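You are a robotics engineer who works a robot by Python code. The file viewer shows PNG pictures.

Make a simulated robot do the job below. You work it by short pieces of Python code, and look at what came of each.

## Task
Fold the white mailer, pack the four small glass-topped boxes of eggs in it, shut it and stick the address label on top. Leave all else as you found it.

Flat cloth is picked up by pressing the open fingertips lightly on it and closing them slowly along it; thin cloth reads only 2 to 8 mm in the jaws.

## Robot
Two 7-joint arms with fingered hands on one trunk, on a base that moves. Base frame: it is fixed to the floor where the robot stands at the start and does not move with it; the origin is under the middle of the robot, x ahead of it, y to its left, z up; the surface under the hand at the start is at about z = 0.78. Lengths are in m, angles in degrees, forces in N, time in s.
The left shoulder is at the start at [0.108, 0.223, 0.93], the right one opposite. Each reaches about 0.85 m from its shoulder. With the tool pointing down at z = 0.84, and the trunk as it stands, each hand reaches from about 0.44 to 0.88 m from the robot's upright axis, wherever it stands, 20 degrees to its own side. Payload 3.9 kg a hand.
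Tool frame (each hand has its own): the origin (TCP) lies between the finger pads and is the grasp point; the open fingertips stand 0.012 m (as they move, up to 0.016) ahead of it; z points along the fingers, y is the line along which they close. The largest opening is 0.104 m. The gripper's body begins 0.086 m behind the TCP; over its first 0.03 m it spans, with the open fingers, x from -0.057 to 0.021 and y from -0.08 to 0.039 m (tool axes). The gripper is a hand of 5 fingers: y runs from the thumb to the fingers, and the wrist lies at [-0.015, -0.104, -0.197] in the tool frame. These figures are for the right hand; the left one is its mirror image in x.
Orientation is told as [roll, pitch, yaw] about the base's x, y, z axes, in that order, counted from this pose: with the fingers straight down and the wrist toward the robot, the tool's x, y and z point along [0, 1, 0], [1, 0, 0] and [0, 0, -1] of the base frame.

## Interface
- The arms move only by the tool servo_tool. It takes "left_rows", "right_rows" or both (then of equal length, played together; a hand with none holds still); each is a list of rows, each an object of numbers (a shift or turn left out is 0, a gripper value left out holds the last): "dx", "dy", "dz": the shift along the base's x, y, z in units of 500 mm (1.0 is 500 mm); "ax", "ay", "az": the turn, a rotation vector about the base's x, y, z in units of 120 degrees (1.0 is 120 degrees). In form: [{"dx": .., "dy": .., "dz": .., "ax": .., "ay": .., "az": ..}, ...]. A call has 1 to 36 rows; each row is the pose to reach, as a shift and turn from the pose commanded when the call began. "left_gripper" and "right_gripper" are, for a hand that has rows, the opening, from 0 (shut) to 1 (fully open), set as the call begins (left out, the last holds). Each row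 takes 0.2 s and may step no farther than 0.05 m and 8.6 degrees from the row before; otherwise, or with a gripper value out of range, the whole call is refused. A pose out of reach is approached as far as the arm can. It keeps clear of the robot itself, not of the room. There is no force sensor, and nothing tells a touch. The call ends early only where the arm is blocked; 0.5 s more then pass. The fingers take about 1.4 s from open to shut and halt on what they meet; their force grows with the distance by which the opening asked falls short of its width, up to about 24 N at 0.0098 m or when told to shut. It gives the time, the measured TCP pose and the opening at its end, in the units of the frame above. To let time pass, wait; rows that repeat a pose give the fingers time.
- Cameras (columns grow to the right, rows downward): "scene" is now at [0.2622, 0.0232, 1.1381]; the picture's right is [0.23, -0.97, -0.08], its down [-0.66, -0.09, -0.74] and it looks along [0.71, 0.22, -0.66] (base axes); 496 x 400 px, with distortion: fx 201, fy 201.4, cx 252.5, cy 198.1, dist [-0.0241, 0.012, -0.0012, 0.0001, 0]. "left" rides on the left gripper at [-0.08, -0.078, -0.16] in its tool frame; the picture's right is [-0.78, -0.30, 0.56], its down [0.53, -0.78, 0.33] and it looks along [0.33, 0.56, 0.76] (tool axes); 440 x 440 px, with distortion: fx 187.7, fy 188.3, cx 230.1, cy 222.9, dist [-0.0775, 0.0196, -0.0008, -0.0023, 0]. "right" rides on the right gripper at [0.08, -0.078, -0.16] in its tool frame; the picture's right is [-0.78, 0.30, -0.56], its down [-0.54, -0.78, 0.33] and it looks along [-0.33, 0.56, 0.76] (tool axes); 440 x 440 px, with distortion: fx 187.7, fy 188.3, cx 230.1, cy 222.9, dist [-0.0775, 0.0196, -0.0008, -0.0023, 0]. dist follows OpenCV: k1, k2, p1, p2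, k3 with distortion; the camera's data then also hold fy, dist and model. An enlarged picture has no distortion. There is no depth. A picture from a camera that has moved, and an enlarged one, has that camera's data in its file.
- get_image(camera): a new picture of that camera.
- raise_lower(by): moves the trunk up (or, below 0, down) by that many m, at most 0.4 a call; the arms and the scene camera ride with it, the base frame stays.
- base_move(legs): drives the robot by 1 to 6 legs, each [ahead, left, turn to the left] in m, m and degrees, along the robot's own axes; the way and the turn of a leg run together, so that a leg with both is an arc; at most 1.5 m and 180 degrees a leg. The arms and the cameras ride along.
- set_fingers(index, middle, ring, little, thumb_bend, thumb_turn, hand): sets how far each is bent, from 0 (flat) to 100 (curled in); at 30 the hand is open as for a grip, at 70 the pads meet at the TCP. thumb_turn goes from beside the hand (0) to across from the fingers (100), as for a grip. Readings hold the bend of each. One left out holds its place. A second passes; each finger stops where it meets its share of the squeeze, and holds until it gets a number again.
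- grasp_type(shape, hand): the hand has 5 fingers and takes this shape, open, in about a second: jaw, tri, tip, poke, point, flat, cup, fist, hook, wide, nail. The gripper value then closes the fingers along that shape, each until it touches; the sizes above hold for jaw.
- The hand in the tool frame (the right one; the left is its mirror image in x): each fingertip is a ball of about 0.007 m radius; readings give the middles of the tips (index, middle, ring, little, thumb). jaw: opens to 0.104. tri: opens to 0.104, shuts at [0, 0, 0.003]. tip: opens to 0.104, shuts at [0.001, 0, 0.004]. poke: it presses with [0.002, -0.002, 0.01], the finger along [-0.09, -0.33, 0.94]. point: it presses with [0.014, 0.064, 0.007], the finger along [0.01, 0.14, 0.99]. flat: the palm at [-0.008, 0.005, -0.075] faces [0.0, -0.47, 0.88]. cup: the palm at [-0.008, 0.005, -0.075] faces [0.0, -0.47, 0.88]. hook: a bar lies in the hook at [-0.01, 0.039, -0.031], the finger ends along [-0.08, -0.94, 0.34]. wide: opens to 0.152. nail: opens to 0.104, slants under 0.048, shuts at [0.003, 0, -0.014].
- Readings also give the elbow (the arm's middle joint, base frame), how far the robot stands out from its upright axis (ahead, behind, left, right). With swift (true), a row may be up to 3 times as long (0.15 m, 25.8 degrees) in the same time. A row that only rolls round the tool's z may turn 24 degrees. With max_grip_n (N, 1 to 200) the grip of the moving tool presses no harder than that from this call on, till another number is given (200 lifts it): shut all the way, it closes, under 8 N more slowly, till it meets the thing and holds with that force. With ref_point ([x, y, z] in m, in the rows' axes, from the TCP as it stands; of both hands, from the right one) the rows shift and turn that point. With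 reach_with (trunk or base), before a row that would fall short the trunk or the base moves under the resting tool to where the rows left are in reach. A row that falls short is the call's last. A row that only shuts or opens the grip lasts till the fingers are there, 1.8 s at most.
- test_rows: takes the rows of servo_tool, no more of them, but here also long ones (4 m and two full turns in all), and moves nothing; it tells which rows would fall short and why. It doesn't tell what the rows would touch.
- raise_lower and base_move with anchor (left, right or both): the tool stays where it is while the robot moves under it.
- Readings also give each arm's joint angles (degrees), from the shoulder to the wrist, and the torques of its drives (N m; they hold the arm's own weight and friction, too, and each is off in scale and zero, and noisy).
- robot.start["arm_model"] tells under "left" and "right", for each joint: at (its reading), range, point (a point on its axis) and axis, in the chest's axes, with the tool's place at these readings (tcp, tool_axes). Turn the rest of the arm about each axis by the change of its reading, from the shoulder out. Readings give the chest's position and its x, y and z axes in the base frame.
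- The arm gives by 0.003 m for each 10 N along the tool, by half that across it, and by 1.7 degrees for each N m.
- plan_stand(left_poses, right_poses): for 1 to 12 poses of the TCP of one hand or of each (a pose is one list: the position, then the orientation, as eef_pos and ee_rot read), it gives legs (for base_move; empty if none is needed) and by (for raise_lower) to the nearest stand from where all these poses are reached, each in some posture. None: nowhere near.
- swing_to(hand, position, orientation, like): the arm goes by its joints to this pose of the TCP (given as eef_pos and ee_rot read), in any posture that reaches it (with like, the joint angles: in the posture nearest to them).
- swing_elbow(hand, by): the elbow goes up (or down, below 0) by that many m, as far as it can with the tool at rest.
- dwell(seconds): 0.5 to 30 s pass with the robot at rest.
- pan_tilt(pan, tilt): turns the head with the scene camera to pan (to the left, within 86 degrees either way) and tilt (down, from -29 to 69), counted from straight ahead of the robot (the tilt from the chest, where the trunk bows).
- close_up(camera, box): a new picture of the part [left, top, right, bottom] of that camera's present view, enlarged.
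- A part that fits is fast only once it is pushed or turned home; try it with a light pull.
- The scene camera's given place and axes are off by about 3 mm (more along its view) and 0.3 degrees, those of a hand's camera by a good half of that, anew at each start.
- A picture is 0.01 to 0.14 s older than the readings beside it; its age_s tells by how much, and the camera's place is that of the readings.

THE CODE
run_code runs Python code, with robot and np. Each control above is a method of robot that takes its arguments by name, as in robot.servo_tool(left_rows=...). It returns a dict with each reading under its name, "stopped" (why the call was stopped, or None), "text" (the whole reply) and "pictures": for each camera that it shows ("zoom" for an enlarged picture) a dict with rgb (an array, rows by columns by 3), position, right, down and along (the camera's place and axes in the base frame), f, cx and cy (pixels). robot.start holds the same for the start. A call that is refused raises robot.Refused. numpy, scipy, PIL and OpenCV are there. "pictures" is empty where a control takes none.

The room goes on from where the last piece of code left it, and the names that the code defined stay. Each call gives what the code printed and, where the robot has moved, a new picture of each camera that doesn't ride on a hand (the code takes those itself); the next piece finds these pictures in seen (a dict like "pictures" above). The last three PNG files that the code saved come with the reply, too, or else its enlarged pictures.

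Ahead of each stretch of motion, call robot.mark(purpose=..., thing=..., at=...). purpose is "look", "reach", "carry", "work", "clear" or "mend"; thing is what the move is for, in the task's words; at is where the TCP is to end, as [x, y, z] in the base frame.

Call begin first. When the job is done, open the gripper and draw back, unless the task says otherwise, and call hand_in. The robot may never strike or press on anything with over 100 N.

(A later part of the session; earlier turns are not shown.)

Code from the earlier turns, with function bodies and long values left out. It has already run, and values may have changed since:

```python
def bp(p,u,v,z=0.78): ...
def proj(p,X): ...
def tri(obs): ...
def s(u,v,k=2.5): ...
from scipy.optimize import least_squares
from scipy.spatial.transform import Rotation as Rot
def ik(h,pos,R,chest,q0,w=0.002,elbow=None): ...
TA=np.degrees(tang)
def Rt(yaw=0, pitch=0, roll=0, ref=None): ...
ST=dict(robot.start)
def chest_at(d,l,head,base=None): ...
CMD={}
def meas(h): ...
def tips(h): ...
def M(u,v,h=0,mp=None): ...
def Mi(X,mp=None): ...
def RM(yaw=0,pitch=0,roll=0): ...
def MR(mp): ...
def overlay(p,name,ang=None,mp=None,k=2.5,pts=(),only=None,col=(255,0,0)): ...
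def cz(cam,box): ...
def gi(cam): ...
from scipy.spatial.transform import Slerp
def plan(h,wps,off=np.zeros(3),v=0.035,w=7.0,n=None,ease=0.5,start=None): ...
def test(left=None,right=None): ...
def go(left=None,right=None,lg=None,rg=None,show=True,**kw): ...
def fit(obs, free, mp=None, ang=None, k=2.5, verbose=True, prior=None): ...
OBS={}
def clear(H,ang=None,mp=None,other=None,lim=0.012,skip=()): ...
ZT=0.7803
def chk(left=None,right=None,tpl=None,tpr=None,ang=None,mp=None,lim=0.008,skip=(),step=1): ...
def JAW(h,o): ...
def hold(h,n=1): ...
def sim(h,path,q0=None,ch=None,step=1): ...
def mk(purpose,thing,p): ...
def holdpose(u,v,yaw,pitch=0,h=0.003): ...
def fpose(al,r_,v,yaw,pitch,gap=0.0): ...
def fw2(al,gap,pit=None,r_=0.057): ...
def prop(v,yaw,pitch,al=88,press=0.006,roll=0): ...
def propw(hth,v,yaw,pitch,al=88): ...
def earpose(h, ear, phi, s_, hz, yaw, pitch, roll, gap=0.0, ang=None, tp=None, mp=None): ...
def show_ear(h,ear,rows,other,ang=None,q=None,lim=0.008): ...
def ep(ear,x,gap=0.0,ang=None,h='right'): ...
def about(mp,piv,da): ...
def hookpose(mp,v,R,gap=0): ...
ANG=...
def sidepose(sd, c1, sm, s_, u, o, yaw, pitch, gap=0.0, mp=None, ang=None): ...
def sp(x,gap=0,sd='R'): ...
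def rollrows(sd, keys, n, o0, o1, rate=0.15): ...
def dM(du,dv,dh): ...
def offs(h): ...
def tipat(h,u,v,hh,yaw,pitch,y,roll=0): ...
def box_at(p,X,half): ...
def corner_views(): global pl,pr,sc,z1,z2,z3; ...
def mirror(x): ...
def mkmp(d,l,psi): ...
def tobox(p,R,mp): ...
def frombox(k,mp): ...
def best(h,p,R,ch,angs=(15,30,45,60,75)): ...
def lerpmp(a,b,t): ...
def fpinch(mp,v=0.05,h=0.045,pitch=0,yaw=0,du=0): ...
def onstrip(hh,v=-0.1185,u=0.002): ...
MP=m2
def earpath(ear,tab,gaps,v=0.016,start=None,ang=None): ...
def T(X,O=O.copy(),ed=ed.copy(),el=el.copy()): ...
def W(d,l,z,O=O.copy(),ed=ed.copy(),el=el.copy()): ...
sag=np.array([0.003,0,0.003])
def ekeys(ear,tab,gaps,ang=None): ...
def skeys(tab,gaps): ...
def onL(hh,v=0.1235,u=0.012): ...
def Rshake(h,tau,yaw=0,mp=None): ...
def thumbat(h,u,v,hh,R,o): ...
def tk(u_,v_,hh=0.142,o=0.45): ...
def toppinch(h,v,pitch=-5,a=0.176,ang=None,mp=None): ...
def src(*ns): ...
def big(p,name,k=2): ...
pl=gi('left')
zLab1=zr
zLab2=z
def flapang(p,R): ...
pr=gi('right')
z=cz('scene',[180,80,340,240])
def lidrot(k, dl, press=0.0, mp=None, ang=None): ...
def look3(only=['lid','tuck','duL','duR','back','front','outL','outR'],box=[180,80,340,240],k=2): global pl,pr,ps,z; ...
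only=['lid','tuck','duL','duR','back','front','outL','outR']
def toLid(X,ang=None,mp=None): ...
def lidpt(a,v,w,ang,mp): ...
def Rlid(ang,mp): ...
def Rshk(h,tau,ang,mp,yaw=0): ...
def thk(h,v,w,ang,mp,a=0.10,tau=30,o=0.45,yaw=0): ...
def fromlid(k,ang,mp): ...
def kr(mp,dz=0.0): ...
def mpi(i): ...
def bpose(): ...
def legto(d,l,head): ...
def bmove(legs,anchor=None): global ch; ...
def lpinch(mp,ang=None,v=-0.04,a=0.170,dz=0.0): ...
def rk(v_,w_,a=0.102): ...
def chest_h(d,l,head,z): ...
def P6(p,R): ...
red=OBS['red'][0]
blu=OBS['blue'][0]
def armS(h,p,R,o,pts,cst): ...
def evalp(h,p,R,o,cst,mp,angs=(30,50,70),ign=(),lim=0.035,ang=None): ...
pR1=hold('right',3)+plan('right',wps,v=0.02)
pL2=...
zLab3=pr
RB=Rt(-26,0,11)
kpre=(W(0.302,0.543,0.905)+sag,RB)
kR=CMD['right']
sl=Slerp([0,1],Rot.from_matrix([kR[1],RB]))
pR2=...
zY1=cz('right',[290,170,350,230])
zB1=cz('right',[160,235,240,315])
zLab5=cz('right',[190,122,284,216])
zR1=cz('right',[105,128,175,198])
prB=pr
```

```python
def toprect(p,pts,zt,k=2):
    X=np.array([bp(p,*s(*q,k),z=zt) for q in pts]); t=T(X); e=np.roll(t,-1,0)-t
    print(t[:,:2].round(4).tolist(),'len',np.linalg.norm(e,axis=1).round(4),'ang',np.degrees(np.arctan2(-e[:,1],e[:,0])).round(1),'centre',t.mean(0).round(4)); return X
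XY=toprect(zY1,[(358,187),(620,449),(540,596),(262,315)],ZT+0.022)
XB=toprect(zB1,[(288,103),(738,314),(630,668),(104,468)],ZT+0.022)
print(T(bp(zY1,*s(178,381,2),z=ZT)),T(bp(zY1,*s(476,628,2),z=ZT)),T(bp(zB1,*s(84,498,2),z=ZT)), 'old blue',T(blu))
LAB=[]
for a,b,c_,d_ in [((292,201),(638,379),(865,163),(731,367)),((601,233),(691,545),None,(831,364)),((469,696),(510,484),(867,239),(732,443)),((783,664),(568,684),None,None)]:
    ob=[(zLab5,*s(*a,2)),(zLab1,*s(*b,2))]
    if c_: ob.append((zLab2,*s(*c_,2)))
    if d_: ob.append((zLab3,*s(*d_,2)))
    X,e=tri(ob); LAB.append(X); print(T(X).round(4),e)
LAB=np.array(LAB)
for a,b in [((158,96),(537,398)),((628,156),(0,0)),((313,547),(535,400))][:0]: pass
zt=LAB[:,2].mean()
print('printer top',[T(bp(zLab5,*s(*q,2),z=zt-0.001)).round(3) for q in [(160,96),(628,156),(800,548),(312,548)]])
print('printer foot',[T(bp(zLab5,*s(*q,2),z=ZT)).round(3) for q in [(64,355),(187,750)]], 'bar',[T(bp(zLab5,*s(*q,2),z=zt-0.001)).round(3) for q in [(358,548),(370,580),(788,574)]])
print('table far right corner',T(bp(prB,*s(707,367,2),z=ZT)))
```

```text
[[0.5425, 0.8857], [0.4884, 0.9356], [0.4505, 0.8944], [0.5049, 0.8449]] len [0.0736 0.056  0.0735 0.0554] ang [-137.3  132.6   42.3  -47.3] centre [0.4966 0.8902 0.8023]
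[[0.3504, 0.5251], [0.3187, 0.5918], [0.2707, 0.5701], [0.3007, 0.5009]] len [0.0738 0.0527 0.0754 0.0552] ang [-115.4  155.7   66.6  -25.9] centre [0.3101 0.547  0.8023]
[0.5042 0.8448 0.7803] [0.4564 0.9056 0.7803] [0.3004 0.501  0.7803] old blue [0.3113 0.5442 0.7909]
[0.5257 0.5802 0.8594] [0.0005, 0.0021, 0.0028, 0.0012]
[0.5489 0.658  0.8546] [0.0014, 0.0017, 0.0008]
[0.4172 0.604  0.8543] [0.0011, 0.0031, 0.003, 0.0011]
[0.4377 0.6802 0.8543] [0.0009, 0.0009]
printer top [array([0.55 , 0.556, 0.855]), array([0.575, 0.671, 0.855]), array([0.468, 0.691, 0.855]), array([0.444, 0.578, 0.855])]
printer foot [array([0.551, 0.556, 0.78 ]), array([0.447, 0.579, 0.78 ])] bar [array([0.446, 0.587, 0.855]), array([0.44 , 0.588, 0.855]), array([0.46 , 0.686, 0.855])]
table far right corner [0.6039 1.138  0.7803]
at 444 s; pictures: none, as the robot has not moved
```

```python
OBS['yellow']=(W(0.4966,0.8902,0.7914),np.array([0.0368,0.0278,0.011]),TA+42.5)
OBS['printer']=(W(0.509,0.624,0.8177),np.array([0.055,0.058,0.0375]),TA+12)
OBS['blue']=(W(0.3105,0.5465,0.7914),np.array([0.0368,0.0277,0.011]),TA+65); blu=OBS['blue'][0]
RB=Rt(-25,0,11); xh=Rt(-25)[:,0]
gB=np.r_[(blu+0.005*xh)[:2],ZT+0.017]
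off=np.array([0.004,0.001,0.002])
pR=plan('right',[(gB+off+np.array([0,0,0.045]),RB),(gB+off+np.array([0,0,0.008]),RB)],v=0.028)+[(gB+off,RB)]
mk('reach','blue box of eggs',gB)
r=go(None,pR)
print('err',((meas('right')[0]-gB)*1000).round(1),'tips z',(tips('right')[:,2]-ZT).round(4))
pr=gi('right'); zz=cz('right',[150,180,330,360]); big(zz,'a.png',2)
```

```text
left T [0.2161 0.3188 1.147 ] err mm [-3.4  2.3 -3. ] deg [0.4 0.8 0.2] w 0.0467 elb [-0.17  0.17  1.21] q [ 96  32 -71  83  61 -73  38]
right T [0.3114 0.5422 0.7954] err mm [-5.2 -0.9 -3.9] deg [ 0.2  0.6 -0. ] w 0.0789 elb [0.02 0.79 1.05] q [ 67  10 -79  53  29 -70  98]
t 445.1 
err [-1.2  0.1 -1.9] tips z [0.0113 0.0086 0.0098 0.0206 0.0122]
at 445 s; pictures: scene, a.png
```

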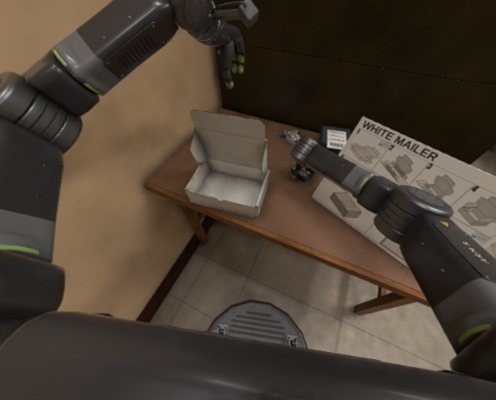

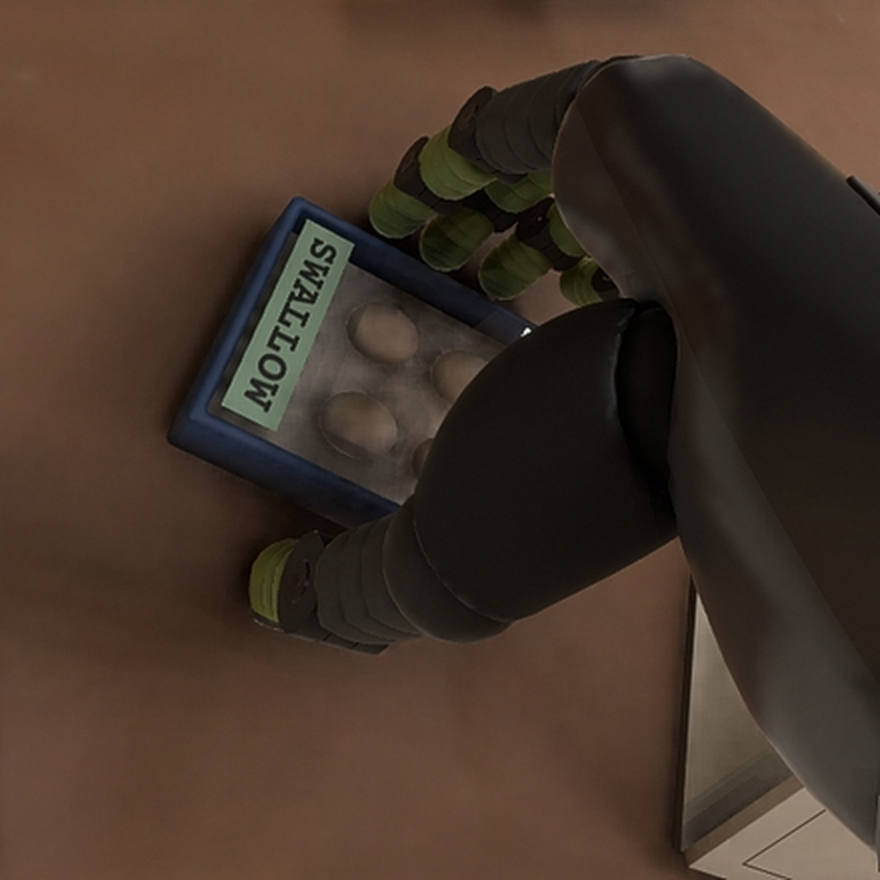

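```python
obs=[(z,'lid',(0.3158,0.1155),(338,117),2),(z,'lid',(0.3158,-0.1155),(653,174),2),(z,'duR',(0.286,-0.1806),(633,288),2),(z,'duL',(0.286,0.1806),(322,220),2),(z,'duL',(0.2268,0.1806),(349,269),2),
(pl,'duL',(0.286,0.1806),(528,819),2),(pl,'duR',(0.286,-0.1806),(866,697),2),
(z,'outL',(-0.0828,0.1255,-0.003),(325,447),2),(z,'outL',(-0.0828,0.2005,-0.003),(299,391),2),(z,'outR',(-0.0828,-0.2005,-0.003),(624,464),2),(z,'outR',(0.0828,-0.2005,-0.003),(672,306),2),(z,'front',(-0.0815,-0.1236,-0.003),(613,516),2),
(prB,'outR',(0.0828,-0.2005,-0.003),(233,730),2)]
m_,a_=fit(obs,['x','y','a','lid','duL','duR']); MP.update(m_); ANG.update(a_)
def chkheld(h,path,rel,half=np.array([0.0368,0.0277,0.011]),lim=0.015,ign=('table','floor'),mp=None):
    # rel: (centre, axes) of the held box in the tool frame
    g=np.array([[i,j,k] for i in(-1,-.5,0,.5,1) for j in(-1,0,1) for k in(-1,1)])*half
    for i,(p,R) in enumerate(path):
        X=p+(rel[0]+g@rel[1].T)@R.T; c_=clear((['held']*len(X),X,np.zeros(len(X))),None,mp,lim=lim)
        c_={k:v for k,v in c_.items() if not k.startswith(ign)}
        if c_: print(i,c_)
def relof(name,p,R): c_,hf,an=OBS[name]; return R.T@(c_-p),R.T@Rot.from_euler('z',an,degrees=True).as_matrix()
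pm,Rm_=meas('right'); pm=pm+np.array([0,0,0.0015]); relB=relof('blue',pm,Rm_); print(relB[0])
def holdpose(rel,c_,ang): 
    R=Rot.from_euler('z',ang,degrees=True).as_matrix()@rel[1].T; return c_-R@rel[0],R
def inbox(rel,u,v,hb,da,off=np.zeros(3),mp=None):
    mp=mp or MP; k=holdpose(rel,M(u,v,hb+0.011,mp),mp['a']+da); return k[0]+off,k[1]
def ontab(rel,d,l,zb,a,off=np.zeros(3)):
    k=holdpose(rel,W(d,l,zb+0.011),TA+a); return k[0]+off,k[1]
off=np.array([0.005,0.0,0.004])
wps=[ontab(relB,0.308,0.5465,0.81,65,off),ontab(relB,0.27,0.552,0.865,72,off),ontab(relB,0.14,0.555,0.885,92,off),inbox(relB,-0.085,-0.165,0.098,90,off),inbox(relB,-0.092,-0.08,0.098,90,off),inbox(relB,-0.06,-0.012,0.094,90,off),inbox(relB,-0.018,0,0.075,90,off),inbox(relB,-0.005,0,0.035,90,off)]
pR=plan('right',wps,v=0.033,w=6); print(len(pR))
ob=OBS.pop('blue'); chk(None,pR,None,JAW('right',0.53),lim=0.022); chkheld('right',pR,relB,lim=0.02); OBS['blue']=ob
sim('right',pR,step=3); test(None,pR)
```

```text
{'x': 526.8, 'y': 263.7, 'a': -8.2, 'lid': 19.5, 'duL': 88.5, 'duR': 91.8} res [ 1.4  3.5  4.2  3.4  1.4 -0.  -0.3  2.7  0.6 -0.6 -1.6 -2.8 -1.6 -2.2  1.6 -1.8  2.2 -1.6  1.8 -0.4  3.2 -2.   2.8  0.1 -6.   7.2] centreT [0.1117 0.3307 0.7836] rel 8.6
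[-0.0053  0.001   0.0046]
19
0 {'R': {'table:middleT': 22}}
end q {'left': array([ 96.,  32., -71.,  82.,  60., -72.,  38.]), 'right': array([ 68.,  -7., -85.,  66.,  29., -74.,  91.])}
0 [ 68.  11. -79.  54.  30. -71.  97.] [0.03 0.79 1.06] 
3 [ 71.  22. -77.  80.  34. -82.  95.] [0.04 0.85 1.08] 
6 [ 70.  30. -79. 105.  35. -85.  94.] [0.04 0.9  1.08] 
9 [ 69.  25. -82. 115.  33. -91.  98.] [0.04 0.87 1.07] 
12 [ 69.  10. -84. 106.  31. -95. 101.] [0.03 0.79 1.06] 
15 [ 71.  -4. -83.  82.  31. -87.  96.] [0.01 0.71 1.07] 
18 [ 68.  -7. -85.  66.  29. -74.  91.] [-0.    0.69  1.05] 
min elbow l 0.693
every row is in reach
right fingertips at the last pose, as now bent (base frame): [[0.566, 0.268, 0.831], [0.564, 0.251, 0.828], [0.561, 0.234, 0.829], [0.56, 0.218, 0.84], [0.476, 0.275, 0.832]]
at 445 s; pictures: scene
```

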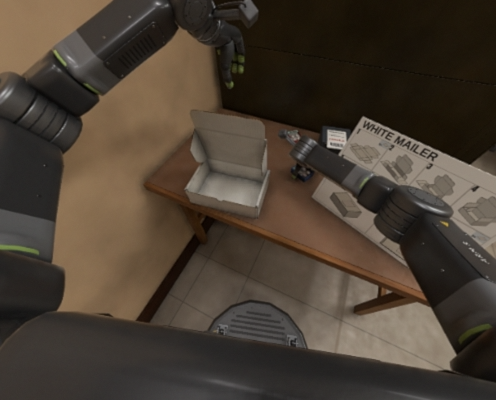

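```python
kR=CMD['right']
mk('reach','blue box of eggs',gB)
r=go(None,[(kR[0]+np.array([0,0,0.0015]),kR[1])]*4,rg=0.43,max_grip_n=10)
w_=ST['right_grip_width']; print(ST['right_fingertips'])
if 0.049<w_<0.06:
    pm,Rm_=meas('right'); relB=relof('blue',pm,Rm_)
    pR=plan('right',wps,v=0.033,w=6)
    mk('carry','blue box of eggs',M(0,0,0.017))
    r=go(None,pR); OBS.pop('blue')
    ps=gi('scene'); pr=gi('right'); z=cz('scene',[160,130,290,260]); overlay(z,'a.png',k=2,only=only); zz=cz('right',[100,150,350,400]); overlay(zz,'b.png',k=2,only=['floor','back','front','inL','inR'])
```

```text
left T [0.2162 0.3188 1.1469] err mm [-3.3  2.3 -3.1] deg [0.4 0.8 0.2] w 0.0467 elb [-0.17  0.17  1.21] q [ 96  32 -71  83  61 -73  38]
right T [0.312  0.5428 0.7961] err mm [-4.9 -1.7 -4.7] deg [ 0.2  0.6 -0. ] w 0.0502 elb [0.03 0.79 1.05] q [ 67  11 -79  53  29 -70  98]
t 446.4 
[[0.0066, 0.0316, 0.0047], [-0.0113, 0.0313, 0.0045], [-0.0271, 0.031, 0.0007], [-0.042, 0.0282, -0.0119], [0.0003, -0.0348, 0.0031]]
left T [0.2163 0.318  1.1466] err mm [-3.   3.  -3.4] deg [0.4 0.8 0.2] w 0.0467 elb [-0.17  0.18  1.21] q [ 96  32 -71  83  61 -73  38]
right T [0.1083 0.3277 0.8325] err mm [-2.1 -1.3 -6.6] deg [-0.1  0.8  0.2] w 0.0488 elb [-0.    0.69  1.06] q [ 70  -7 -89  66  33 -73  93]
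t 451.8
at 452 s; pictures: scene, a.png, b.png
```

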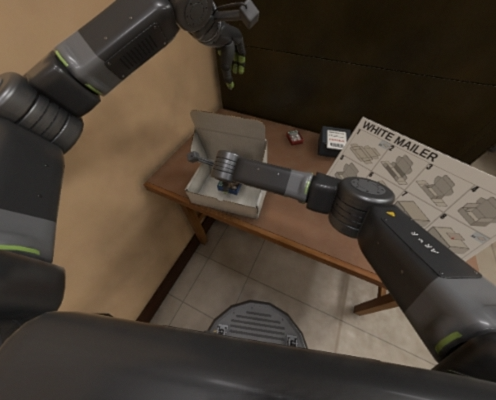

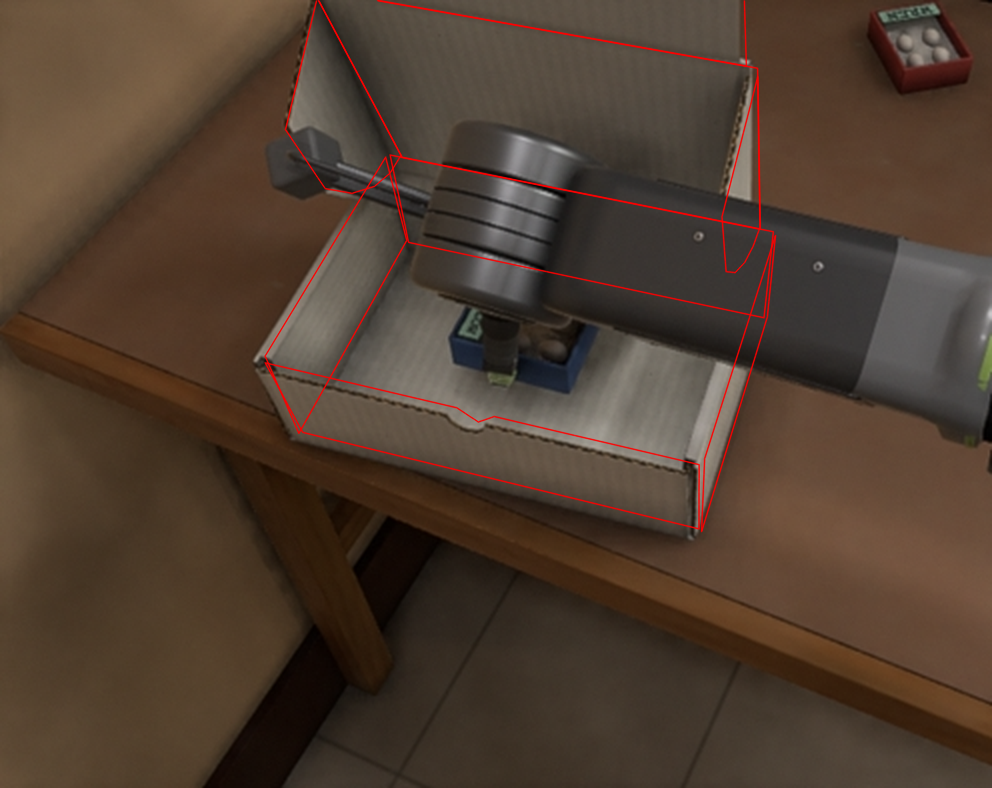

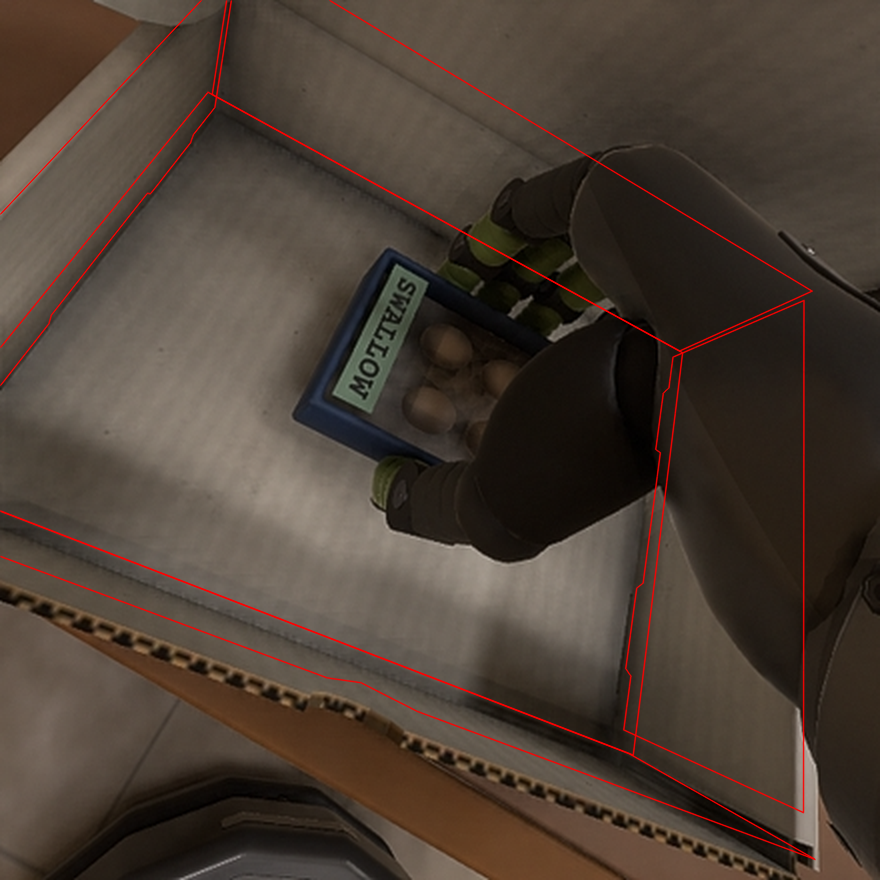

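```python
obs=[(zz,'floor',(0.080,0.118),(216,108),2),(zz,'floor',(-0.080,-0.118),(613,757),2),(zz,'outR',(-0.0828,-0.2005,-0.003),(818,870),2),
(z,'lid',(0.3158,-0.1155),(746,62),2),(z,'duL',(0.286,0.1806),(285,129),2),(z,'outL',(-0.0828,0.1255,-0.003),(291,438),2),(z,'outL',(-0.0828,0.2005,-0.003),(254,360),2),(z,'outR',(-0.0828,-0.2005,-0.003),(702,463),2),(z,'front',(-0.0815,-0.1236,-0.003),(692,538),2),(zz,'front',(-0.146,0.0),(352,722),2)]
m_,a_=fit(obs,['x','y','a','lid']); 
def heldfit(obs,x0c,x0R,half=np.array([0.0368,0.0277,0.011]),k=2):
    def rs(x):
        R=Rot.from_rotvec(x[3:]).as_matrix()@x0R; o=[]
        for p,sg_,uv in obs: o+=list(proj(p,x0c+x[:3]+R@(np.array(sg_)*half))[0]-np.array(s(*uv,k)))
        return np.r_[o,x[:3]*100,x[3:]*5]
    f=least_squares(rs,np.zeros(6)); print('shift mm',(f.x[:3]*1000).round(1),'rot',np.degrees(f.x[3:]).round(1),'res',f.fun[:-6].round(1))
    return x0c+f.x[:3],Rot.from_rotvec(f.x[3:]).as_matrix()@x0R
pm,Rm_=meas('right'); c0=pm+Rm_@relB[0]; R0_=Rm_@relB[1]
cB,RB_=heldfit([(zz,(1,-1,1),(388,246)),(zz,(1,1,1),(306,401)),(zz,(1,1,-1),(292,417)),(z,(1,1,1),(449,339)),(z,(1,1,-1),(453,364)),(z,(-1,1,-1),(570,392)),(z,(-1,1,1),(571,366))],c0,R0_)
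print(Mi(c0,m_),Mi(cB,m_),Rot.from_matrix(MR(m_).T@RB_).as_euler('ZYX',degrees=True))
```

```text
{'x': 521.3, 'y': 265.8, 'a': -7.9, 'lid': 17.6} res [-2.6  1.6 -0.7  1.5  5.3  0.3  4.1  1.5 -3.1 -0.8 -1.6  1.  -0.5  1.5  1.8  2.1  0.6  1.1 -2.6 -5.3] centreT [0.1058 0.3302 0.7836] rel 8.9
shift mm [-4.9  1.1  5.5] rot [-0.9  1.8 -2.6] res [-0.2 -0.8 -0.  -0.5 -0.4  1.1  0.2 -0.5  1.  -0.4  1.1  0.2 -0.9  0.8]
[ 0.003  -0.0018  0.0442] [-0.002  -0.0014  0.0498] [87.375   1.4136  2.4488]
at 452 s; pictures: none, as the robot has not moved
```

```python
MP.update(m_); ANG.update(a_); Ap=dict(ANG)
XR=toprect(zR1,[(0,0)]*4,ZT+0.022) if False else None
big(zR1,'a.png',2)
for st in [(-0.20,0.53,20),(-0.22,0.55,25),(-0.22,0.52,15),(-0.24,0.55,30)]:
    cst=chest_at(st[0],st[1],TA+st[2]); print(st)
    for roll in(-12,-20):
        Rr=Rt(36,-4,roll)
        print('  ',roll,'red',evalp('right',red+np.array([0,0,0.006]),Rr,0.88,cst,MP,ign=('red',),lim=0.08,angs=(40,80)),' place',evalp('right',M(0,-0.068,0.017),RM(-2,-4,roll),0.75,cst,MP,lim=0.05,angs=(40,80)))
    b=best('left',W(0.38,0.22,1.15),Rt(8,-12),cst,angs=(60,90)); print('   left park elbow',{a:T(v[3][3]).round(2) for a,v in b.items()})
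```

```text
(-0.2, 0.53, 20)
   -12 red {40: (50, 'board:arm', 6), 80: (50, 'board:arm', -1)}  place {40: (106, 'inR:littleT', 2), 80: (106, 'inR:littleT', 2)}
   -20 red {40: (51, 'board:arm', 21), 80: (51, 'board:arm', 14)}  place {40: (99, 'inR:littleT', 6), 80: (99, 'inR:littleT', 6)}
   left park elbow {60: array([0.02, 0.14, 1.13]), 90: array([-0.01,  0.1 ,  1.2 ])}
(-0.22, 0.55, 25)
   -12 red {40: (47, 'board:arm', 7), 80: (47, 'board:arm', 2)}  place {40: (103, 'inR:littleT', 2), 80: (103, 'inR:littleT', 2)}
   -20 red {40: (48, 'board:arm', 23), 80: (48, 'board:arm', 17)}  place {40: (97, 'inR:littleT', 6), 80: (97, 'inR:littleT', 6)}
   left park elbow {60: array([-0.02,  0.17,  1.16]), 90: array([-0.03,  0.14,  1.21])}
(-0.22, 0.52, 15)
   -12 red {40: (30, 'rear:littleT', 22), 80: (30, 'rear:littleT', 22)}  place {40: (103, 'inR:littleT', 2), 80: (103, 'inR:littleT', 2)}
   -20 red {40: (33, 'rear:littleT', 25), 80: (33, 'rear:littleT', 25)}  place {40: (97, 'inR:littleT', 6), 80: (97, 'inR:littleT', 6)}
   left park elbow {60: array([0.02, 0.12, 1.14]), 90: array([-0.01,  0.09,  1.2 ])}
(-0.24, 0.55, 30)
   -12 red {40: (48, 'board:arm', 10), 80: (48, 'board:arm', 3)}  place {40: (105, 'inR:littleT', 2), 80: (105, 'inR:littleT', 2)}
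   -20 red {40: (49, 'board:arm', 25), 80: (49, 'board:arm', 18)}  place {40: (99, 'inR:littleT', 6), 80: (99, 'inR:littleT', 6)}
   left park elbow {60: array([-0.04,  0.2 ,  1.2 ]), 90: array([-0.05,  0.19,  1.23])}
at 452 s; pictures: a.png
```

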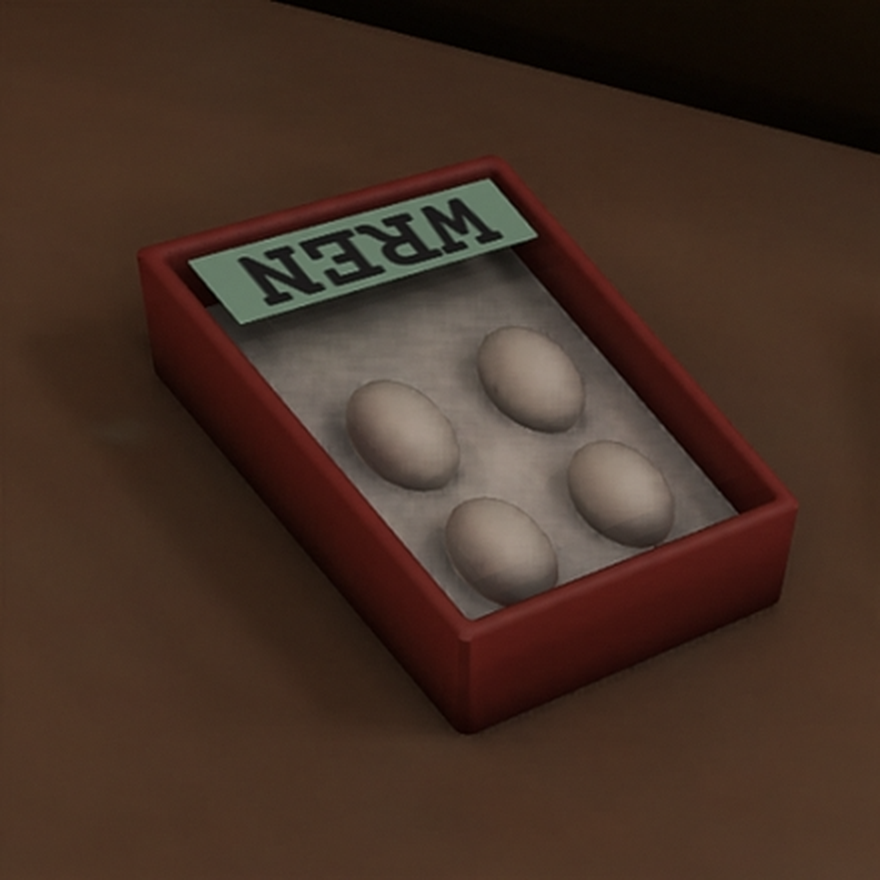

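```python
XR=toprect(zR1,[(136,253),(497,152),(802,504),(468,640)],ZT+0.022)
for st in [(-0.20,0.53,20),(-0.22,0.55,25),(-0.22,0.55,32),(-0.20,0.56,28)]:
    cst=chest_at(st[0],st[1],TA+st[2]); print(st)
    for roll,pit in((12,0),(20,0),(20,-6)):
        Rr=Rt(-50,pit,roll)
        b=best('right',red+np.array([0,0,0.006]),Rr,cst,angs=(60,))
        print('  ',roll,pit,'red',evalp('right',red+np.array([0,0,0.006]),Rr,0.72,cst,MP,ign=('red','rear'),lim=0.09,angs=(40,80)),[v[0].round(0) for v in b.values()],' place',evalp('right',M(0,0.005,0.039),RM(0,pit,roll),0.6,cst,MP,lim=0.05,angs=(40,80)))
```

```text
[[0.5184, 0.4078], [0.5536, 0.4511], [0.4959, 0.4973], [0.4613, 0.454]] len [0.0558 0.0739 0.0554 0.0734] ang [ -50.8 -141.4  128.6   38.9] centre [0.5073 0.4525 0.8023]
(-0.2, 0.53, 20)
   12 0 red {40: (16, 'printer:ring', 41), 80: (16, 'printer:ring', 41)} [array([ 66.,  -8., -32.,  17., -14., -70., 102.])]  place {40: (109, 'back:middle', 24), 80: (109, 'back:middle', 24)}
   20 0 red {40: (38, 'duR:arm', 37), 80: (38, 'printer:ring', 39)} [array([ 53., -10.,  -8.,  38., -37., -70.,  96.])]  place {40: (113, 'back:middle', 23), 80: (113, 'back:middle', 23)}
   20 -6 red {40: (36, 'duR:arm', 38), 80: (36, 'printer:ring', 41)} [array([ 54.,  -7., -24.,  37., -31., -72., 104.])]  place {40: (113, 'front:thumb', 25), 80: (113, 'front:thumb', 25)}
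(-0.22, 0.55, 25)
   12 0 red {} []  place {40: (107, 'back:middle', 24), 80: (107, 'back:middle', 24)}
   20 0 red {40: (32, 'printer:ring', 39), 80: (32, 'printer:ring', 39)} [array([ 57.,  -3., -19.,  33., -25., -70., 103.])]  place {40: (111, 'back:middle', 23), 80: (111, 'back:middle', 23)}
   20 -6 red {40: (30, 'printer:ring', 41), 80: (30, 'printer:ring', 41)} [array([ 58.,  -2., -31.,  31., -22., -72., 109.])]  place {40: (111, 'front:thumb', 25), 80: (111, 'front:thumb', 25)}
(-0.22, 0.55, 32)
   12 0 red {40: (36, 'printer:ring', 41), 80: (36, 'printer:ring', 41)} [array([ 59.,   9., -37.,  37.,  -3., -81., 104.])]  place {40: (112, 'back:middle', 24), 80: (112, 'duR:arm', 21)}
   20 0 red {40: (49, 'printer:ring', 39), 80: (49, 'board:arm', 34)} [array([ 51.,  11., -31.,  49., -10., -80., 107.])]  place {40: (115, 'back:middle', 23), 80: (115, 'back:middle', 23)}
   20 -6 red {40: (47, 'printer:ring', 41), 80: (47, 'printer:ring', 41)} [array([ 51.,   9., -32.,  48., -16., -80., 109.])]  place {40: (115, 'front:thumb', 25), 80: (115, 'front:thumb', 25)}
(-0.2, 0.56, 28)
   12 0 red {40: (32, 'printer:ring', 41), 80: (32, 'printer:ring', 41)} [array([ 61.,   2., -39.,  33.,  -5., -80., 105.])]  place {40: (108, 'back:middle', 24), 80: (108, 'duR:arm', 19)}
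   20 0 red {40: (46, 'printer:ring', 39), 80: (46, 'board:arm', 31)} [array([ 51.,   3., -28.,  47., -17., -79., 105.])]  place {40: (112, 'back:middle', 23), 80: (112, 'back:middle', 23)}
   20 -6 red {40: (44, 'printer:ring', 41), 80: (44, 'printer:ring', 41)} [array([ 53.,   5., -38.,  45., -15., -80., 111.])]  place {40: (112, 'front:thumb', 25), 80: (112, 'front:thumb', 25)}
at 452 s; pictures: none, as the robot has not moved
```

```python
OBS['red']=(W(0.5075,0.452,0.7914),np.array([0.0368,0.0278,0.011]),TA+38.7); red=OBS['red'][0]
kR=CMD['right']; pm,Rm_=meas('right'); c0=Mi(pm+Rm_@relB[0]); dv=-c0[1]; du=-0.002-c0[0]; dh=-(c0[2]-0.011)
Q=Rot.from_euler('z',1.5,degrees=True).as_matrix()
pR=[(kR[0]+dM(du*min(1,2*t),dv*min(1,2*t),dh*t),Q@kR[1]) for t in(0.25,0.55,0.8,0.93,1.0)]
mk('carry','blue box of eggs',pR[-1][0])
r=go(None,pR); pm,Rm_=meas('right'); print(Mi(pm+Rm_@relB[0])-[0,0,0.011])
zz=cz('right',[100,150,350,400]); overlay(zz,'b.png',k=2,only=['floor','back','front','inL','inR'])
```

```text
left T [0.2164 0.318  1.1469] err mm [-2.9  3.  -3.1] deg [0.4 0.8 0.2] w 0.0467 elb [-0.17  0.18  1.21] q [ 96  32 -71  83  61 -73  38]
right T [0.0994 0.3268 0.8019] err mm [-5.6 -0.4 -4. ] deg [-0.2  0.8 -0.1] w 0.0483 elb [-0.01  0.7   1.05] q [ 67  -7 -91  64  30 -70  93]
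t 453.2 
[-0.0056  0.0004  0.0026]
at 453 s; pictures: scene, b.png
```

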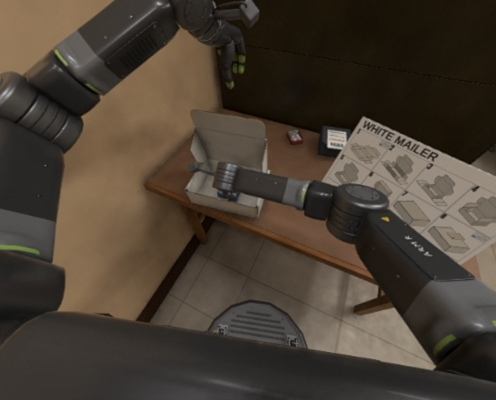

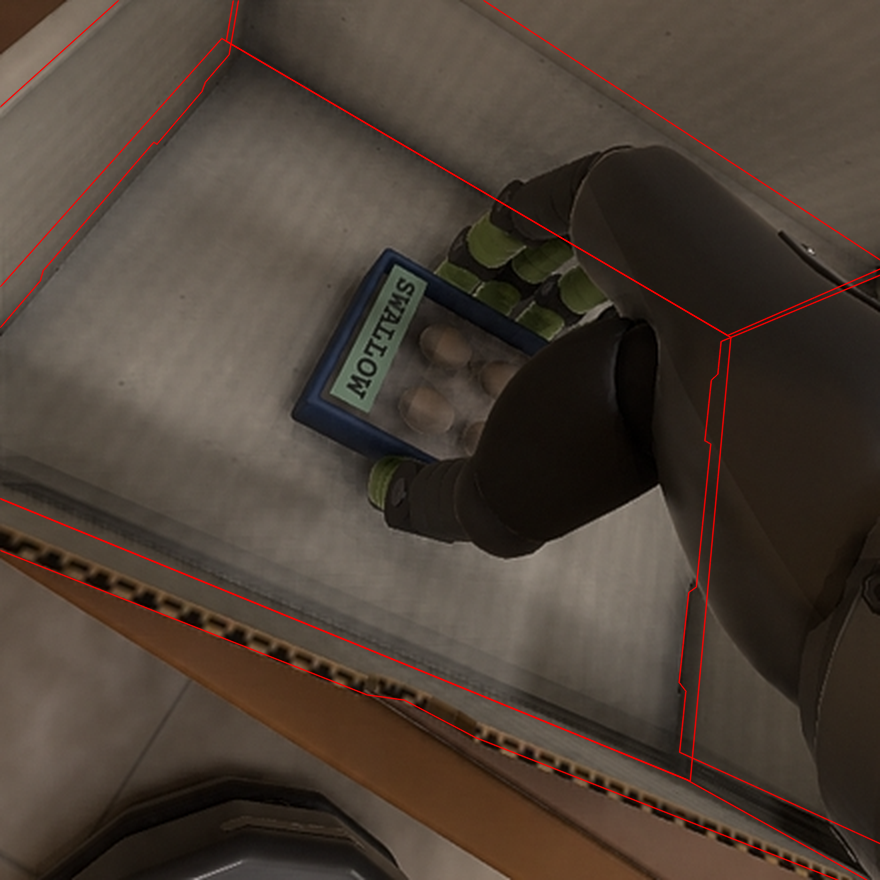

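```python
def curstand(): return (*T(bpose()[0])[:2],ST['robot x, y, heading'][2]-TA)
def ride(k,a,b):
    Q=Rot.from_euler('z',b[2]-a[2],degrees=True).as_matrix(); return W(b[0],b[1],0)+Q@(k[0]-W(a[0],a[1],0)),Q@k[1]
def ridechk(kL,kR,a,b,oL=0.45,oR=0.7,qs=None,lim=0.05,n=6,ign=(),mp=None,held=None):
    c0=chest_at(a[0],a[1],TA+a[2]); E={}
    for h,k in(('left',kL),('right',kR)):
        q,e,er,pts=ik(h,k[0],k[1],c0,(qs or {}).get(h,np.array(ST[h+'_joint angles']))); E[h]=pts; print(h,q.round(0),'ERR' if e>0.002 else '')
    for t in np.linspace(0,1,n):
        st=tuple(np.array(a)+(np.array(b)-np.array(a))*t); cst=chest_at(st[0],st[1],TA+st[2]); o={}
        for h,k,op in(('left',kL,oL),('right',kR,oR)):
            k2=ride(k,a,st); pts=np.array([ride((x,np.eye(3)),a,st)[0] for x in E[h]])
            c_=clear(armS(h,*k2,op,pts,cst),None,mp,lim=lim); c_={k_:v for k_,v in c_.items() if not k_.startswith(tuple(ign))} if ign else c_
            if c_: o[h]=sorted(c_.items(),key=lambda kv:kv[1])[:2]
        print(round(t,2),o)
S0=curstand(); S1=(-0.19,0.52,22); print(S0)
RR=Rt(-51.3,0,17); gR=np.r_[(red+0.005*Rt(-51.3)[:,0])[:2],ZT+0.018]
kpost=(gR+np.array([0,0,0.115]),RR); kpre=ride(kpost,S1,S0); print(T(kpre[0]))
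kpre=(W(0.315,0.555,0.915),Rt(-45,0,17)); print('after ride',T(ride(kpre,S0,S1)[0]))
kLp=ride((W(0.42,0.255,1.16),Rt(10,-12)),S1,S0); print(T(kLp[0]))
kR=CMD['right']; Rin=kR[1]; sl=Slerp([0,1],Rot.from_matrix([Rin,kpre[1]]))
wps=[(M(-0.006,0.005,0.05)+off,Rin),(M(-0.018,0.005,0.09)+off,Rin),(M(-0.06,-0.01,0.11)+off,Rin),(M(-0.092,-0.08,0.112)+off,Rin),(M(-0.085,-0.165,0.114)+off,sl(0.05).as_matrix()),(W(0.14,0.56,0.91),sl(0.3).as_matrix()),(W(0.25,0.555,0.915),sl(0.7).as_matrix()),kpre]
pR=plan('right',wps,v=0.04,w=7); pL=plan('left',[kLp],v=0.02); print(len(pR),len(pL))
chk(pL,pR,JAW('left',0.45),JAW('right',0.7),lim=0.02); qR=sim('right',pR,step=4); qL=sim('left',pL,step=9)
ridechk(kLp,kpre,S0,S1,qs=dict(left=qL,right=qR))
cst=chest_at(S1[0],S1[1],TA+S1[2]); k1=ride(kpre,S0,S1); q=qR
for k in plan('right',[kpost,(gR,RR)],start=k1,v=0.04):
    q,e,er,pts=ik('right',*k,cst,q); c_=clear(armS('right',*k,0.72,pts,cst),lim=0.05); print(q.round(0),round(e,3),{a:b for a,b in c_.items() if not a.startswith(('red','table'))})
test(pL,pR)
```

```text
(np.float64(-0.3557425994503245), np.float64(0.6281107628433329), np.float64(16.676975001783934))
[0.3492 0.6224 0.9133]
after ride [0.4711 0.385  0.915 ]
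[0.2762 0.4208 1.16  ]
17 7
1 {'R': {'lid:middle': 20}}
13 {'R': {'board:littleT': 18}}
14 {'R': {'board:little': 13, 'board:littleT': 15}}
15 {'R': {'board:little': 13}}
16 {'R': {'board:little': 14}}
end q {'left': array([ 99.,  13., -73.,  66.,  57., -72.,  41.]), 'right': array([ 76.,  13., -78.,  63.,  32., -90., 116.])}
0 [ 69.  -7. -89.  65.  31. -71.  92.] [-0.    0.69  1.06] 
4 [ 72.   5. -87.  98.  34. -90. 101.] [0.03 0.76 1.08] 
8 [ 72.  27. -85. 116.  34. -91. 104.] [0.04 0.88 1.08] 
12 [ 73.  26. -80.  95.  34. -91. 109.] [0.04 0.87 1.09] 
16 [ 76.  13. -78.  63.  32. -90. 116.] [0.05 0.8  1.1 ] 
min elbow l 0.693
0 [ 96.  30. -71.  81.  60. -72.  38.] [-0.16  0.18  1.21] 
6 [ 99.  13. -73.  66.  57. -72.  41.] [-0.11  0.26  1.23] 
min elbow l 0.184
left [ 99.  13. -73.  66.  57. -72.  41.] 
right [ 76.  13. -78.  63.  32. -90. 116.] 
0.0 {'right': [('board:little', 14), ('board:palm', 26)]}
0.2 {'right': [('tuck:wrist', 36)]}
0.4 {'right': [('tuck:wrist', 44)]}
0.6 {}
0.8 {}
1.0 {}
[ 76.  14. -77.  62.  32. -90. 116.] 0.0 {}
[ 76.  15. -76.  59.  32. -91. 118.] 0.0 {}
[ 75.  15. -77.  56.  32. -89. 119.] 0.0 {'board:arm': 50, 'rear:index': 49, 'rear:indexT': 48}
[ 72.  14. -78.  52.  30. -85. 120.] 0.0 {'board:arm': 46, 'rear:index': 49, 'rear:indexT': 48, 'printer:ring': 46, 'printer:little': 46, 'printer:littleT': 46}
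[ 69.  12. -79.  47.  29. -80. 121.] 0.0 {'board:arm': 46, 'rear:index': 49, 'rear:indexT': 48, 'printer:middle': 46, 'printer:ring': 41, 'printer:little': 44, 'printer:littleT': 46}
[ 68.  10. -79.  43.  28. -77. 122.] 0.0 {'board:arm': 47, 'rear:index': 49, 'rear:indexT': 48, 'printer:middle': 46, 'printer:ring': 41, 'printer:little': 44, 'printer:littleT': 46}
every row is in reach
left fingertips at the last pose, as now bent (base frame): [[0.683, 0.12, 1.158], [0.686, 0.136, 1.158], [0.689, 0.152, 1.162], [0.692, 0.168, 1.174], [0.624, 0.138, 1.147]]
right fingertips at the last pose, as now bent (base frame): [[0.671, -0.034, 0.908], [0.657, -0.042, 0.903], [0.641, -0.05, 0.902], [0.627, -0.059, 0.91], [0.634, 0.021, 0.908]]
at 453 s; pictures: scene
```

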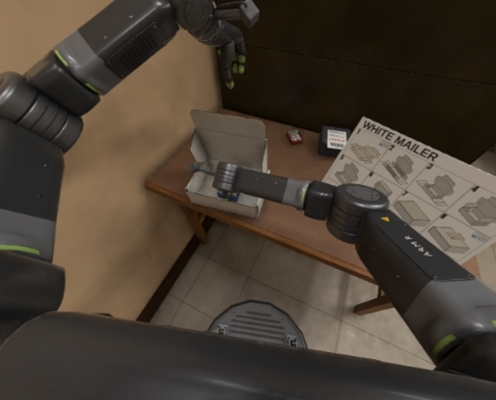

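```python
kpre=(W(0.315,0.543,0.925),Rt(-36,0,14)); sl=Slerp([0,1],Rot.from_matrix([Rin,kpre[1]]))
wps=[(M(-0.008,0.005,0.05)+off,Rin),(M(-0.024,0.005,0.09)+off,Rin),(M(-0.06,-0.01,0.11)+off,Rin),(M(-0.092,-0.08,0.112)+off,Rin),(M(-0.085,-0.165,0.114)+off,sl(0.05).as_matrix()),(W(0.14,0.555,0.915),sl(0.3).as_matrix()),(W(0.25,0.54,0.925),sl(0.7).as_matrix()),kpre]
kdn=(CMD['right'][0]+np.array([0,0,-0.003]),Rin)
pR=plan('right',wps,v=0.04,w=7,start=kdn)
chk(pL,pR,JAW('left',0.45),JAW('right',0.7),lim=0.022); ridechk(kLp,kpre,S0,S1,qs=dict(left=qL,right=qR))
```

```text
2 {'R': {'front:thumbT': 20}}
5 {'R': {'duR:middle': 21}}
14 {'L': {'hand:thumbT': 21}}
end q {'left': array([ 99.,  13., -73.,  66.,  57., -72.,  41.]), 'right': array([ 78.,  13., -78.,  62.,  35., -87., 106.])}
left [ 99.  13. -73.  66.  57. -72.  41.] 
right [ 78.  13. -78.  62.  35. -87. 106.] 
0.0 {'right': [('board:little', 30), ('board:palm', 38)]}
0.2 {'right': [('tuck:wrist', 44)]}
0.4 {}
0.6 {}
0.8 {}
1.0 {}
at 453 s; pictures: none, as the robot has not moved
```

```python
kLp=(W(0.272,0.405,1.19),kLp[1]); pL=plan('left',[kLp],v=0.018)
r=go(None,[kdn],show=False); pm,Rm_=meas('right'); cB=pm+Rm_@relB[0]; print(Mi(cB)-[0,0,0.011])
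mk('clear','blue box of eggs',wps[2][0])
r=go(None,hold('right',1),rg=0.70,show=False); print(ST['right_grip_width'])
mk('reach','red box of eggs',gR)
r=go(pL,pR)
ps=gi('scene'); z=cz('scene',[160,130,290,260]); overlay(z,'a.png',k=2,only=only)
print('elbows',T(np.array(ST['left_elbow'])),T(np.array(ST['right_elbow'])))
ridechk(CMD['left'],CMD['right'],S0,S1)
```

```text
[-0.0049 -0.     -0.0011]
0.0735
left T [0.2682 0.4068 1.1859] err mm [-4.1 -0.6 -4.1] deg [0.4 0.8 0.5] w 0.0467 elb [-0.11  0.26  1.25] q [102  15 -72  65  60 -75  39]
right T [0.3083 0.5466 0.9211] err mm [-7.5 -1.5 -3.9] deg [ 0.4  0.8 -0. ] w 0.0739 elb [0.05 0.81 1.11] q [ 78  14 -78  66  36 -88 107]
t 459.5 
elbows [-0.1127  0.2592  1.2456] [0.0484 0.8061 1.1109]
left [102.  14. -72.  64.  60. -73.  38.] 
right [ 78.  13. -78.  63.  35. -87. 106.] 
0.0 {'right': [('board:little', 30), ('board:palm', 38)]}
0.2 {'right': [('tuck:wrist', 44)]}
0.4 {}
0.6 {}
0.8 {}
1.0 {}
at 459 s; pictures: scene, a.png
```

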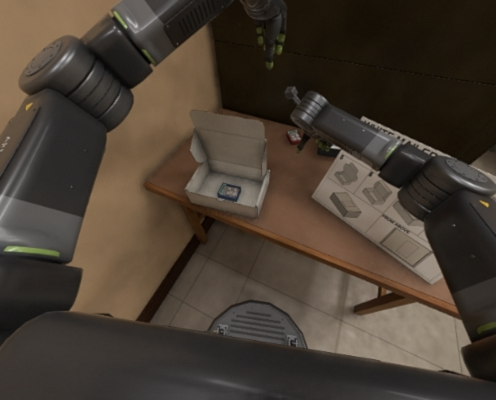

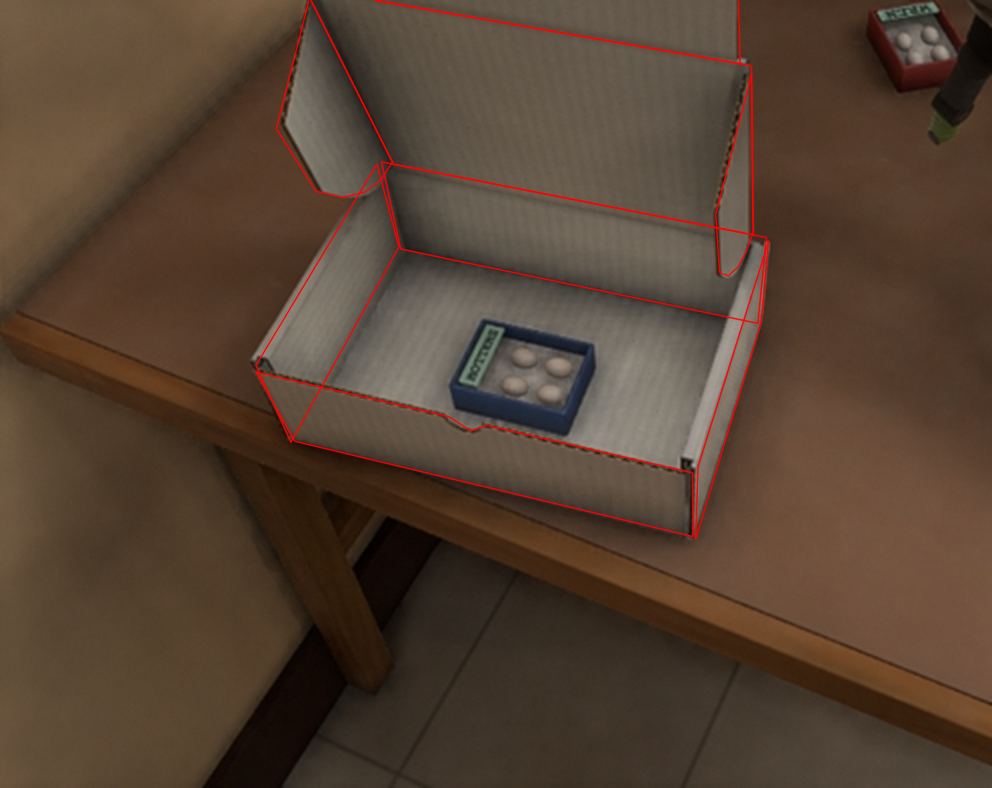

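```python
XB=toprect(z,[(481,319),(596,341),(570,412),(450,384)],0.7836+0.022); print(Mi(XB.mean(0)))
leg=legto(*S1); print(leg)
mk('reach','red box of eggs',gR)
r=bmove([leg])
ps=gi('scene'); pr=gi('right'); pl=gi('left')
zz=cz('right',box_at(pr,red,45)); big(zz,'a.png',2); big(pl,'b.png',2); big(pr,'c.png',2)
```

```text
[[0.1204, 0.2876], [0.1339, 0.3606], [0.0796, 0.3705], [0.0685, 0.2957]] len [0.0743 0.0552 0.0756 0.0525] ang [ -79.5 -169.7   98.4    8.9] centre [0.1006 0.3286 0.8056]
[-0.0048  0.0024  0.022 ]
[0.1898, 0.056, 5.32]
left T [0.4016 0.231  1.1883] err mm [-4.  -1.  -1.7] deg [0.3 0.9 0.5] w 0.0467 elb [0.   0.12 1.25] q [102  15 -72  66  60 -75  39]
right T [0.4557 0.3684 0.9215] err mm [-7.3 -2.2 -3.5] deg [ 0.3  0.9 -0. ] w 0.0739 elb [0.22 0.65 1.11] q [ 78  14 -78  66  36 -88 107]
t 461.9 
base T [-0.1986  0.5159] head rel 22.3 stopped None
at 462 s; pictures: scene, a.png, b.png, c.png
```

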